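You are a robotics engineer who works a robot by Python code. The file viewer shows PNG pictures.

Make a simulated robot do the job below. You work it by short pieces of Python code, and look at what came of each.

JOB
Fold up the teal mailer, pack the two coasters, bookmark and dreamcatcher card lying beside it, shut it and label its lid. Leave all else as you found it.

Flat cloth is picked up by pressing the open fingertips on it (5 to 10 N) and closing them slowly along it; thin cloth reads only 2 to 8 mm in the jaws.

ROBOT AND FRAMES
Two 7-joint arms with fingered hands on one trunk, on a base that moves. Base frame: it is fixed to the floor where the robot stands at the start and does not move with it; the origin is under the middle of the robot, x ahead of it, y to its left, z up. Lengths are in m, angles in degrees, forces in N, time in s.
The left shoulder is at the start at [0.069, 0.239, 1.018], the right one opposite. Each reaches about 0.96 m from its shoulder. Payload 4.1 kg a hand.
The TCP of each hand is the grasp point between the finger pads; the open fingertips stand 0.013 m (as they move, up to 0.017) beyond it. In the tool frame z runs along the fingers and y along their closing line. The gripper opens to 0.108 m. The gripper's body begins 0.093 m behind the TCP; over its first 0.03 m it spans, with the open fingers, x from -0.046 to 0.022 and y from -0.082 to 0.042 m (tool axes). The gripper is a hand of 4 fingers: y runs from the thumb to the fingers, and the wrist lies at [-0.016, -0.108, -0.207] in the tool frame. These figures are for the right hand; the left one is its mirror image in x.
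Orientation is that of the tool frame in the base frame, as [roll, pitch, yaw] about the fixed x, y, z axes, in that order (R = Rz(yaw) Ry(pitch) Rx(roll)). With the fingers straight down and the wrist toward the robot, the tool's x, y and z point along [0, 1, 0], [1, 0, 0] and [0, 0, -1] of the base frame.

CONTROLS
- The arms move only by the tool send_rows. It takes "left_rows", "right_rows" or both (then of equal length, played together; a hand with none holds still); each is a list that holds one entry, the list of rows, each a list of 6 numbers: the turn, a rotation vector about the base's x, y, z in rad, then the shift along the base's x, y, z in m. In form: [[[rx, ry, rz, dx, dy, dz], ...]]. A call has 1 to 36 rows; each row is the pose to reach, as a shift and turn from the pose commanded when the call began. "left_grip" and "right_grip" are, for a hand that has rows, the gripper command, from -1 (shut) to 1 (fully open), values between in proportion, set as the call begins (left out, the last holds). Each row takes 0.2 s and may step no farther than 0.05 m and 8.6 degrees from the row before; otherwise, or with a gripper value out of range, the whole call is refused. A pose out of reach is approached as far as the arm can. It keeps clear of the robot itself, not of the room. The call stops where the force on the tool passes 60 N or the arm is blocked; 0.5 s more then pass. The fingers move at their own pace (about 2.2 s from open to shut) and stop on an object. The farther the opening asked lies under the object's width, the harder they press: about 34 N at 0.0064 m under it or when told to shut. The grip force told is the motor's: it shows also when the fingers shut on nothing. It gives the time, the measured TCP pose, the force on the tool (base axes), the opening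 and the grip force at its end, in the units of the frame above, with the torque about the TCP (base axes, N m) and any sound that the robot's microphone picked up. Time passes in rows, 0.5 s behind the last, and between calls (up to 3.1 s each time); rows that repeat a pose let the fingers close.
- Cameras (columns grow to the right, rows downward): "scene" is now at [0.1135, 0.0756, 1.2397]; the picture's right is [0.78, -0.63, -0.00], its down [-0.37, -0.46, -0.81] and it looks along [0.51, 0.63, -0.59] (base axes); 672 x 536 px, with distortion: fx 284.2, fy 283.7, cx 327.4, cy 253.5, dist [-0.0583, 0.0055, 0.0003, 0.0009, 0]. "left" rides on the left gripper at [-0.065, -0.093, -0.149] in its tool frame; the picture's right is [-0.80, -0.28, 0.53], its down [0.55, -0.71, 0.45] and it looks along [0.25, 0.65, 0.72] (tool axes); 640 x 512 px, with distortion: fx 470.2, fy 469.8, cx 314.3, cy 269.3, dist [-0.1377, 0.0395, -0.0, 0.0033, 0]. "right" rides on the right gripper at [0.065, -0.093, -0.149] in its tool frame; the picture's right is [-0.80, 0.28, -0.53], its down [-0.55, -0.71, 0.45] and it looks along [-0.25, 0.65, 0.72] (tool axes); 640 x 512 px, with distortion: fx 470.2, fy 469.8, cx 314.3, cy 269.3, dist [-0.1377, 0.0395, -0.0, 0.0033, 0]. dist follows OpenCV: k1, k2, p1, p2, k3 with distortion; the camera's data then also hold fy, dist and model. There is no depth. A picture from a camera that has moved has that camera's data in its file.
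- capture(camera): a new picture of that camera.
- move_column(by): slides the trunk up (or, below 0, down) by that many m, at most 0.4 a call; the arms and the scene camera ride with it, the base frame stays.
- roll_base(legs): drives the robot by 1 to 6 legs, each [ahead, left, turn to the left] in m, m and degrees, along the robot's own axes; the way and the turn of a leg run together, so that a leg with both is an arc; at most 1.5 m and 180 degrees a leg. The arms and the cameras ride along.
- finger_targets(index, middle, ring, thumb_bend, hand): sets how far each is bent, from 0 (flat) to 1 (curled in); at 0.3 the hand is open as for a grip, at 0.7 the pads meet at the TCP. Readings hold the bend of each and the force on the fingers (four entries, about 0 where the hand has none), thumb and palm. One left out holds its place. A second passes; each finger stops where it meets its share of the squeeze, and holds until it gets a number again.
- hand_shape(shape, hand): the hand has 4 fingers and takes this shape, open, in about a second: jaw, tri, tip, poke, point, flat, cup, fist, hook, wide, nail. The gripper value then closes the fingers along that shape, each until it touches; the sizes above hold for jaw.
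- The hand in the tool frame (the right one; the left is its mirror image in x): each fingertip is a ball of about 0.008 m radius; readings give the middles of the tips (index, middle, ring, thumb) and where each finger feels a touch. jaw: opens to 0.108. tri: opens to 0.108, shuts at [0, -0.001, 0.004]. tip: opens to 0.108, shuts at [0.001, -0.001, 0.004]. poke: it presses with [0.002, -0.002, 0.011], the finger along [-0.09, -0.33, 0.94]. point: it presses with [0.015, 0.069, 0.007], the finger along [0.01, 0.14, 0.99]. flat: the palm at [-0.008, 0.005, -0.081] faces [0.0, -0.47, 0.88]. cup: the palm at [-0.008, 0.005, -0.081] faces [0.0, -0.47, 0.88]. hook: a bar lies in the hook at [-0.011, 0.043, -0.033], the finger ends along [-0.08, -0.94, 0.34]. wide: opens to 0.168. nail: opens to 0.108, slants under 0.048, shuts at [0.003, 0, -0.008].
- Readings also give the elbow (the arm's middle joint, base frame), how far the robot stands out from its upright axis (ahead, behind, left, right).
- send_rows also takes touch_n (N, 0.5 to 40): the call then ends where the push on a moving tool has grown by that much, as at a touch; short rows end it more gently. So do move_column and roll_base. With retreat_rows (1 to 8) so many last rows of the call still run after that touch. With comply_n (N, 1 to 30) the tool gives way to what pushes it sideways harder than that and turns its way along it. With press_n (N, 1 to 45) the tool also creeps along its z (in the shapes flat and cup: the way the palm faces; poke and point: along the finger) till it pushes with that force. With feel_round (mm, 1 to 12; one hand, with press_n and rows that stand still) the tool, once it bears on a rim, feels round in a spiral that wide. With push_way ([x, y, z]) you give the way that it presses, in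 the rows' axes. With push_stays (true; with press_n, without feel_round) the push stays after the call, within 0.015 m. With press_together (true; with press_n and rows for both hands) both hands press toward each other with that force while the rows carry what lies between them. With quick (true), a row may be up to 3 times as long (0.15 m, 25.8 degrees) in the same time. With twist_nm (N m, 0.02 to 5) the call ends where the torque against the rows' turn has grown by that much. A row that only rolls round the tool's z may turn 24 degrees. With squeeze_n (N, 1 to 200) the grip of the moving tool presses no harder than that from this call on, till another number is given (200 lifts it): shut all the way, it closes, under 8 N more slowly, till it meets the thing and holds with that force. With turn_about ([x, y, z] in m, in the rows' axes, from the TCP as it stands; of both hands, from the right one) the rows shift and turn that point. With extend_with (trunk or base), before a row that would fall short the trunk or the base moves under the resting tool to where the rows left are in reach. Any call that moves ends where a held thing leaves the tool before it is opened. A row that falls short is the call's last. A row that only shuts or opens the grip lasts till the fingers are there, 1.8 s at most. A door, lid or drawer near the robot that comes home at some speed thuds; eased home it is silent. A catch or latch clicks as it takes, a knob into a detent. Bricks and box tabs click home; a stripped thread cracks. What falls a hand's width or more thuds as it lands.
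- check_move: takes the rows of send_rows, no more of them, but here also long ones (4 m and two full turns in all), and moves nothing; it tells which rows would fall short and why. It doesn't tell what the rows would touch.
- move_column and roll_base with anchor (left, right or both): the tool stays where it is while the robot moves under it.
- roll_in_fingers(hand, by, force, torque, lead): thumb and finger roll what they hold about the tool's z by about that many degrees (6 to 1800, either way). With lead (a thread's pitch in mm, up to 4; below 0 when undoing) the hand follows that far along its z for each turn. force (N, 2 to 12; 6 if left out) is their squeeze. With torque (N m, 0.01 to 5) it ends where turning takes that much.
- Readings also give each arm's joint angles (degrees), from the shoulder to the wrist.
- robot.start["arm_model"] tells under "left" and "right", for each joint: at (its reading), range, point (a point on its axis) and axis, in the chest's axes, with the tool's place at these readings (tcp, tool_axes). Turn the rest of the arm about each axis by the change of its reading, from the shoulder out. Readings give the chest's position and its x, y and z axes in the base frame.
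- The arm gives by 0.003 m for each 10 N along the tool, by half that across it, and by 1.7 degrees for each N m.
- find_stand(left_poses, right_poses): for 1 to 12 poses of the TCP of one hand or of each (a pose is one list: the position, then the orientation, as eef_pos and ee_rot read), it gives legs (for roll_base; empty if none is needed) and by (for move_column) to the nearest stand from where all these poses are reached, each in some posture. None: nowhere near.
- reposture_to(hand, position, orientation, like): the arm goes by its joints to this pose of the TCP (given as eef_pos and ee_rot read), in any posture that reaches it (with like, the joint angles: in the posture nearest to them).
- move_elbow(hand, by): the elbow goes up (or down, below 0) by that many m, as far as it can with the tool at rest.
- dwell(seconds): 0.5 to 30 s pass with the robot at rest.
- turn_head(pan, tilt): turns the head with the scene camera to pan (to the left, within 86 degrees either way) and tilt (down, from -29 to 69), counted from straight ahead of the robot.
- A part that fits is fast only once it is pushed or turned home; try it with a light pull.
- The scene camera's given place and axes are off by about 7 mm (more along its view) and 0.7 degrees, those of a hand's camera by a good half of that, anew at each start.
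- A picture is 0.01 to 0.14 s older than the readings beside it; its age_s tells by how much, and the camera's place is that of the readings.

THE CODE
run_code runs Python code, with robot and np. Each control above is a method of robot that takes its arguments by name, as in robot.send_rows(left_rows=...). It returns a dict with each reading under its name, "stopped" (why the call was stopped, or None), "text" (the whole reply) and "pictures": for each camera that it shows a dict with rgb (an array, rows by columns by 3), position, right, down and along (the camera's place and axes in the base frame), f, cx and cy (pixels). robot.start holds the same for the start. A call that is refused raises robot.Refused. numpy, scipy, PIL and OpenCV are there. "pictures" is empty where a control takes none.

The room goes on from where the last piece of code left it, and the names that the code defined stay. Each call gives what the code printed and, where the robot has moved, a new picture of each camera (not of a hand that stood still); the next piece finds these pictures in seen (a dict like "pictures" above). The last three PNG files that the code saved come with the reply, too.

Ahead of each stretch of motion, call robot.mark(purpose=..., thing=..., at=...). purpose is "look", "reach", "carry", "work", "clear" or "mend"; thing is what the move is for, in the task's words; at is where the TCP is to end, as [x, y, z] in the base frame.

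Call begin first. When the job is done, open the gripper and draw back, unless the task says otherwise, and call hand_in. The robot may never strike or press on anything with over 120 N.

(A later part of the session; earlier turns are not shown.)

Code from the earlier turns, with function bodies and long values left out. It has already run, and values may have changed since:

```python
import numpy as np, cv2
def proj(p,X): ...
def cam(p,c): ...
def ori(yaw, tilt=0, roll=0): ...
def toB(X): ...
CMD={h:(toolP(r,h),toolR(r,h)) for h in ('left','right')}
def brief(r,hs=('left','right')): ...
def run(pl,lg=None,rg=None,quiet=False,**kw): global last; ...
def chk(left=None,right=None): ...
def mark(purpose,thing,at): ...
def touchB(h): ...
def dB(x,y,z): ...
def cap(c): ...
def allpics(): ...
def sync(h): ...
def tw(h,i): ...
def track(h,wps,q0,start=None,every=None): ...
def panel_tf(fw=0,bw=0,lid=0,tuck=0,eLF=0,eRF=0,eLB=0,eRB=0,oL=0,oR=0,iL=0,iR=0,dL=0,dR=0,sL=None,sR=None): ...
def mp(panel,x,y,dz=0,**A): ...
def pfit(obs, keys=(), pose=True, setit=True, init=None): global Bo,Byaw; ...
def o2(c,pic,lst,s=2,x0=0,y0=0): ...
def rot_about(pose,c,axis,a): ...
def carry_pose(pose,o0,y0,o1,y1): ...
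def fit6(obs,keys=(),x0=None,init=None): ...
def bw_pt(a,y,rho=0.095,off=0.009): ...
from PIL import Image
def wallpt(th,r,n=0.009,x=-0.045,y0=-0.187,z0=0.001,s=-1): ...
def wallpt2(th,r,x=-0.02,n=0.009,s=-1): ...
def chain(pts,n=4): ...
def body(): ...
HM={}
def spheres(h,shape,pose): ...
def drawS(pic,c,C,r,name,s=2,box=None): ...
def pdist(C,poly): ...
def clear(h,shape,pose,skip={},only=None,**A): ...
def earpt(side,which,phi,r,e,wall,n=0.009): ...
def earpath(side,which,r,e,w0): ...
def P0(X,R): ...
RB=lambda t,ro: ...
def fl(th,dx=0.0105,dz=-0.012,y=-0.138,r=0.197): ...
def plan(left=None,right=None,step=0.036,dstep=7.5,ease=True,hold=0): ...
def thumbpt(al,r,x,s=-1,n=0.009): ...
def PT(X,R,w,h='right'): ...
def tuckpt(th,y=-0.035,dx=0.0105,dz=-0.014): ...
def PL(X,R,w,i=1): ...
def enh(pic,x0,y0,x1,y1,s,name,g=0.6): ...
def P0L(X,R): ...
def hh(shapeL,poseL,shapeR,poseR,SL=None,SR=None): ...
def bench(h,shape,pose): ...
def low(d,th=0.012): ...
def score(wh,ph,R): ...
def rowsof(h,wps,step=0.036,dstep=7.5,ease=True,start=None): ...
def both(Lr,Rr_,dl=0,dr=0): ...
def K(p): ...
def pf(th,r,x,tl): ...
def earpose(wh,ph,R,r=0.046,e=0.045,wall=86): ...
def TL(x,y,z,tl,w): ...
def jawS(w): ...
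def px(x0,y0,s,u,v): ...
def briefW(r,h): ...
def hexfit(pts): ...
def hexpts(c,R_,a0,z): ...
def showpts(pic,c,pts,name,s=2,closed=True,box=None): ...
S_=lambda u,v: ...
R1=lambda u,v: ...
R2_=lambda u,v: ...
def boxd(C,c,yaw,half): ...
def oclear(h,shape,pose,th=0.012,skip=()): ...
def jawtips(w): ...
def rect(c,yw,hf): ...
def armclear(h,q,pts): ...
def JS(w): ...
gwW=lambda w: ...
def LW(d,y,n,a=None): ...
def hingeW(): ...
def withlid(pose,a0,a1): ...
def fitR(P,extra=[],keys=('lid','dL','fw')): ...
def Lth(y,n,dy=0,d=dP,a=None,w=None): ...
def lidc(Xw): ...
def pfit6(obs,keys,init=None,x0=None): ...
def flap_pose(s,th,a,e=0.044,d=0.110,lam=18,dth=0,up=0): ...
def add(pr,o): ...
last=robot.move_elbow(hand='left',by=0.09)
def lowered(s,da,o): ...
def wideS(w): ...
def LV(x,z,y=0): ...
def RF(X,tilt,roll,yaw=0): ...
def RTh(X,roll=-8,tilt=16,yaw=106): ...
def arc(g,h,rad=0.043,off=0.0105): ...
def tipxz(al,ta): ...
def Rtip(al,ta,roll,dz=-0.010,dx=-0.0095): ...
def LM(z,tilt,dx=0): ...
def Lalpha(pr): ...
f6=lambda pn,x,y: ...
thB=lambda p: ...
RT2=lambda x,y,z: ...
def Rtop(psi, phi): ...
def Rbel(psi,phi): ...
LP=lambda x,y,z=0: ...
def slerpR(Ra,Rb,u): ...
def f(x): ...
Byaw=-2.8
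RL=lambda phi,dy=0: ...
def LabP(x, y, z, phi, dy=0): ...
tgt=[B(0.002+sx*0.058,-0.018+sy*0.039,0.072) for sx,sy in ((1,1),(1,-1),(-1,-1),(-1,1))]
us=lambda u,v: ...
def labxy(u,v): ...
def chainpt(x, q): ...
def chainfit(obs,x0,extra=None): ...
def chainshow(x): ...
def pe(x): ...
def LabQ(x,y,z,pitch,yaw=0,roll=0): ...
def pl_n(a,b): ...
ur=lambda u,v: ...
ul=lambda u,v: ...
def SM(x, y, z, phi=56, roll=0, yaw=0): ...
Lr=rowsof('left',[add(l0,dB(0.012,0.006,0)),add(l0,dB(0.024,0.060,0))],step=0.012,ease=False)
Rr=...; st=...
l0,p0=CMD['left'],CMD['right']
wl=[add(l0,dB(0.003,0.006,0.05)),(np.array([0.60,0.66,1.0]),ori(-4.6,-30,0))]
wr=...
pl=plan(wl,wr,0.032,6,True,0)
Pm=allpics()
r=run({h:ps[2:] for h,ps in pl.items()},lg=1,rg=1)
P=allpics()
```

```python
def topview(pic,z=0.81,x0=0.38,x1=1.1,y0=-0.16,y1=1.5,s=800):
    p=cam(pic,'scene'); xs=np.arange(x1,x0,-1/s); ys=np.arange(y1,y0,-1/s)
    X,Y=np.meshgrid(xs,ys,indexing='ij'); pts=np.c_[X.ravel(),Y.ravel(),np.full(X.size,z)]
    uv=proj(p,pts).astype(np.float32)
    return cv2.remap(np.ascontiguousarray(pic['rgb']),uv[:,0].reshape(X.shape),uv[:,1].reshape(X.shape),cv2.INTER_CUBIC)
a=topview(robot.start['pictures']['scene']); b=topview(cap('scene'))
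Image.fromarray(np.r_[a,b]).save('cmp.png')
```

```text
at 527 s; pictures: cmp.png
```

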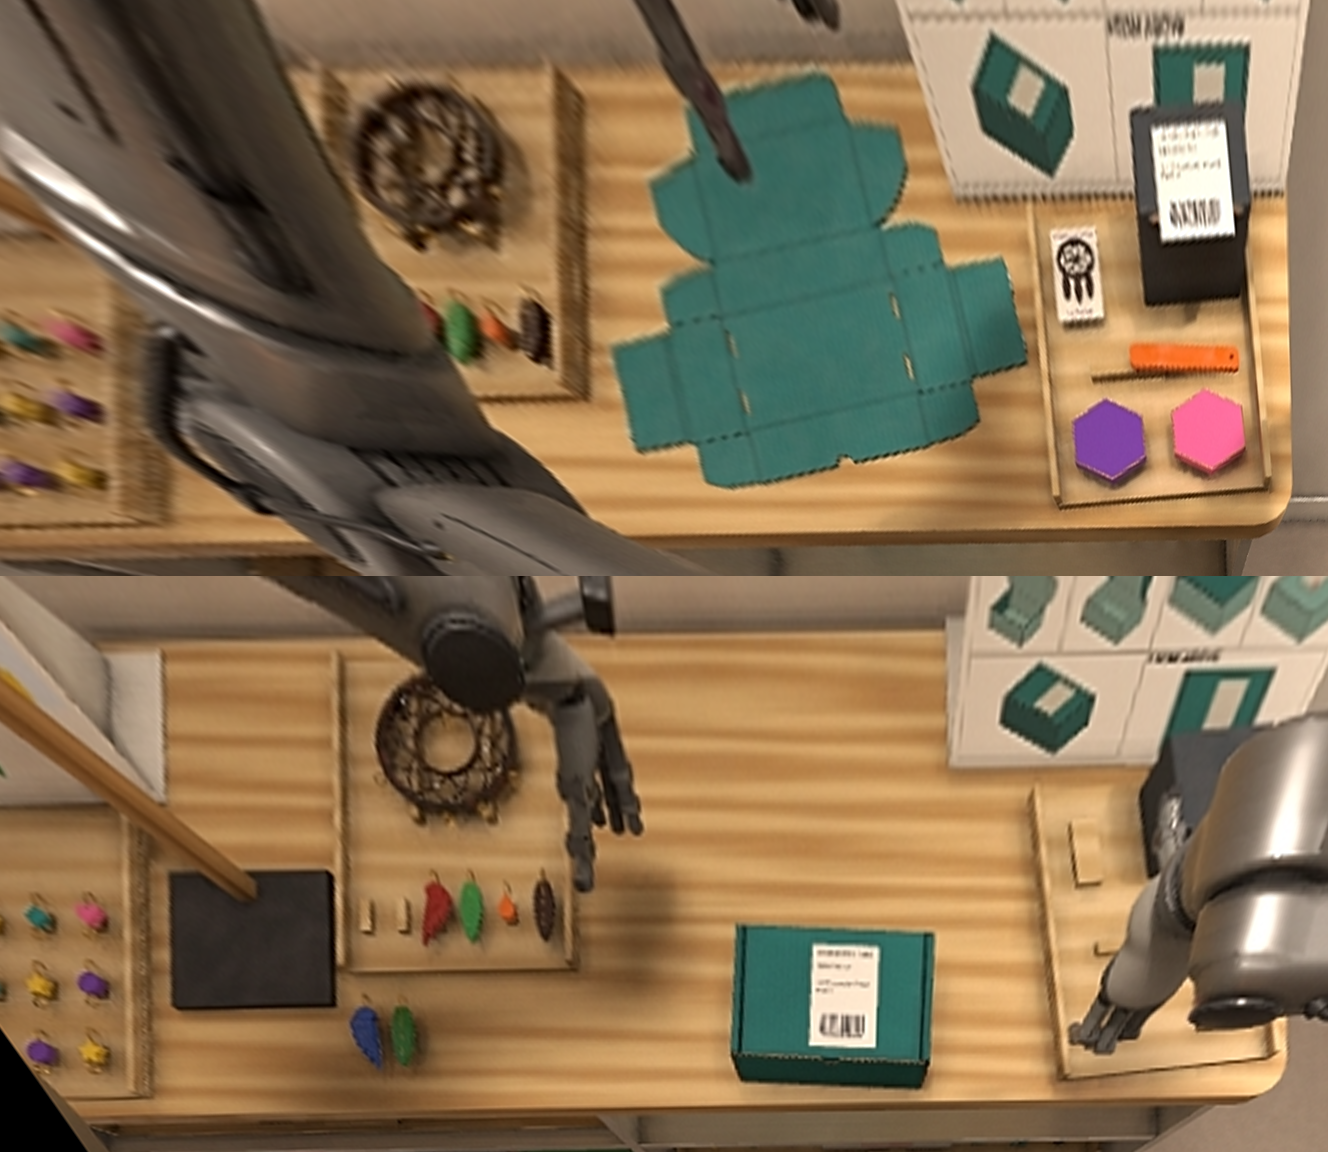

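Request:
hand_in()

```text
Handed in.
```

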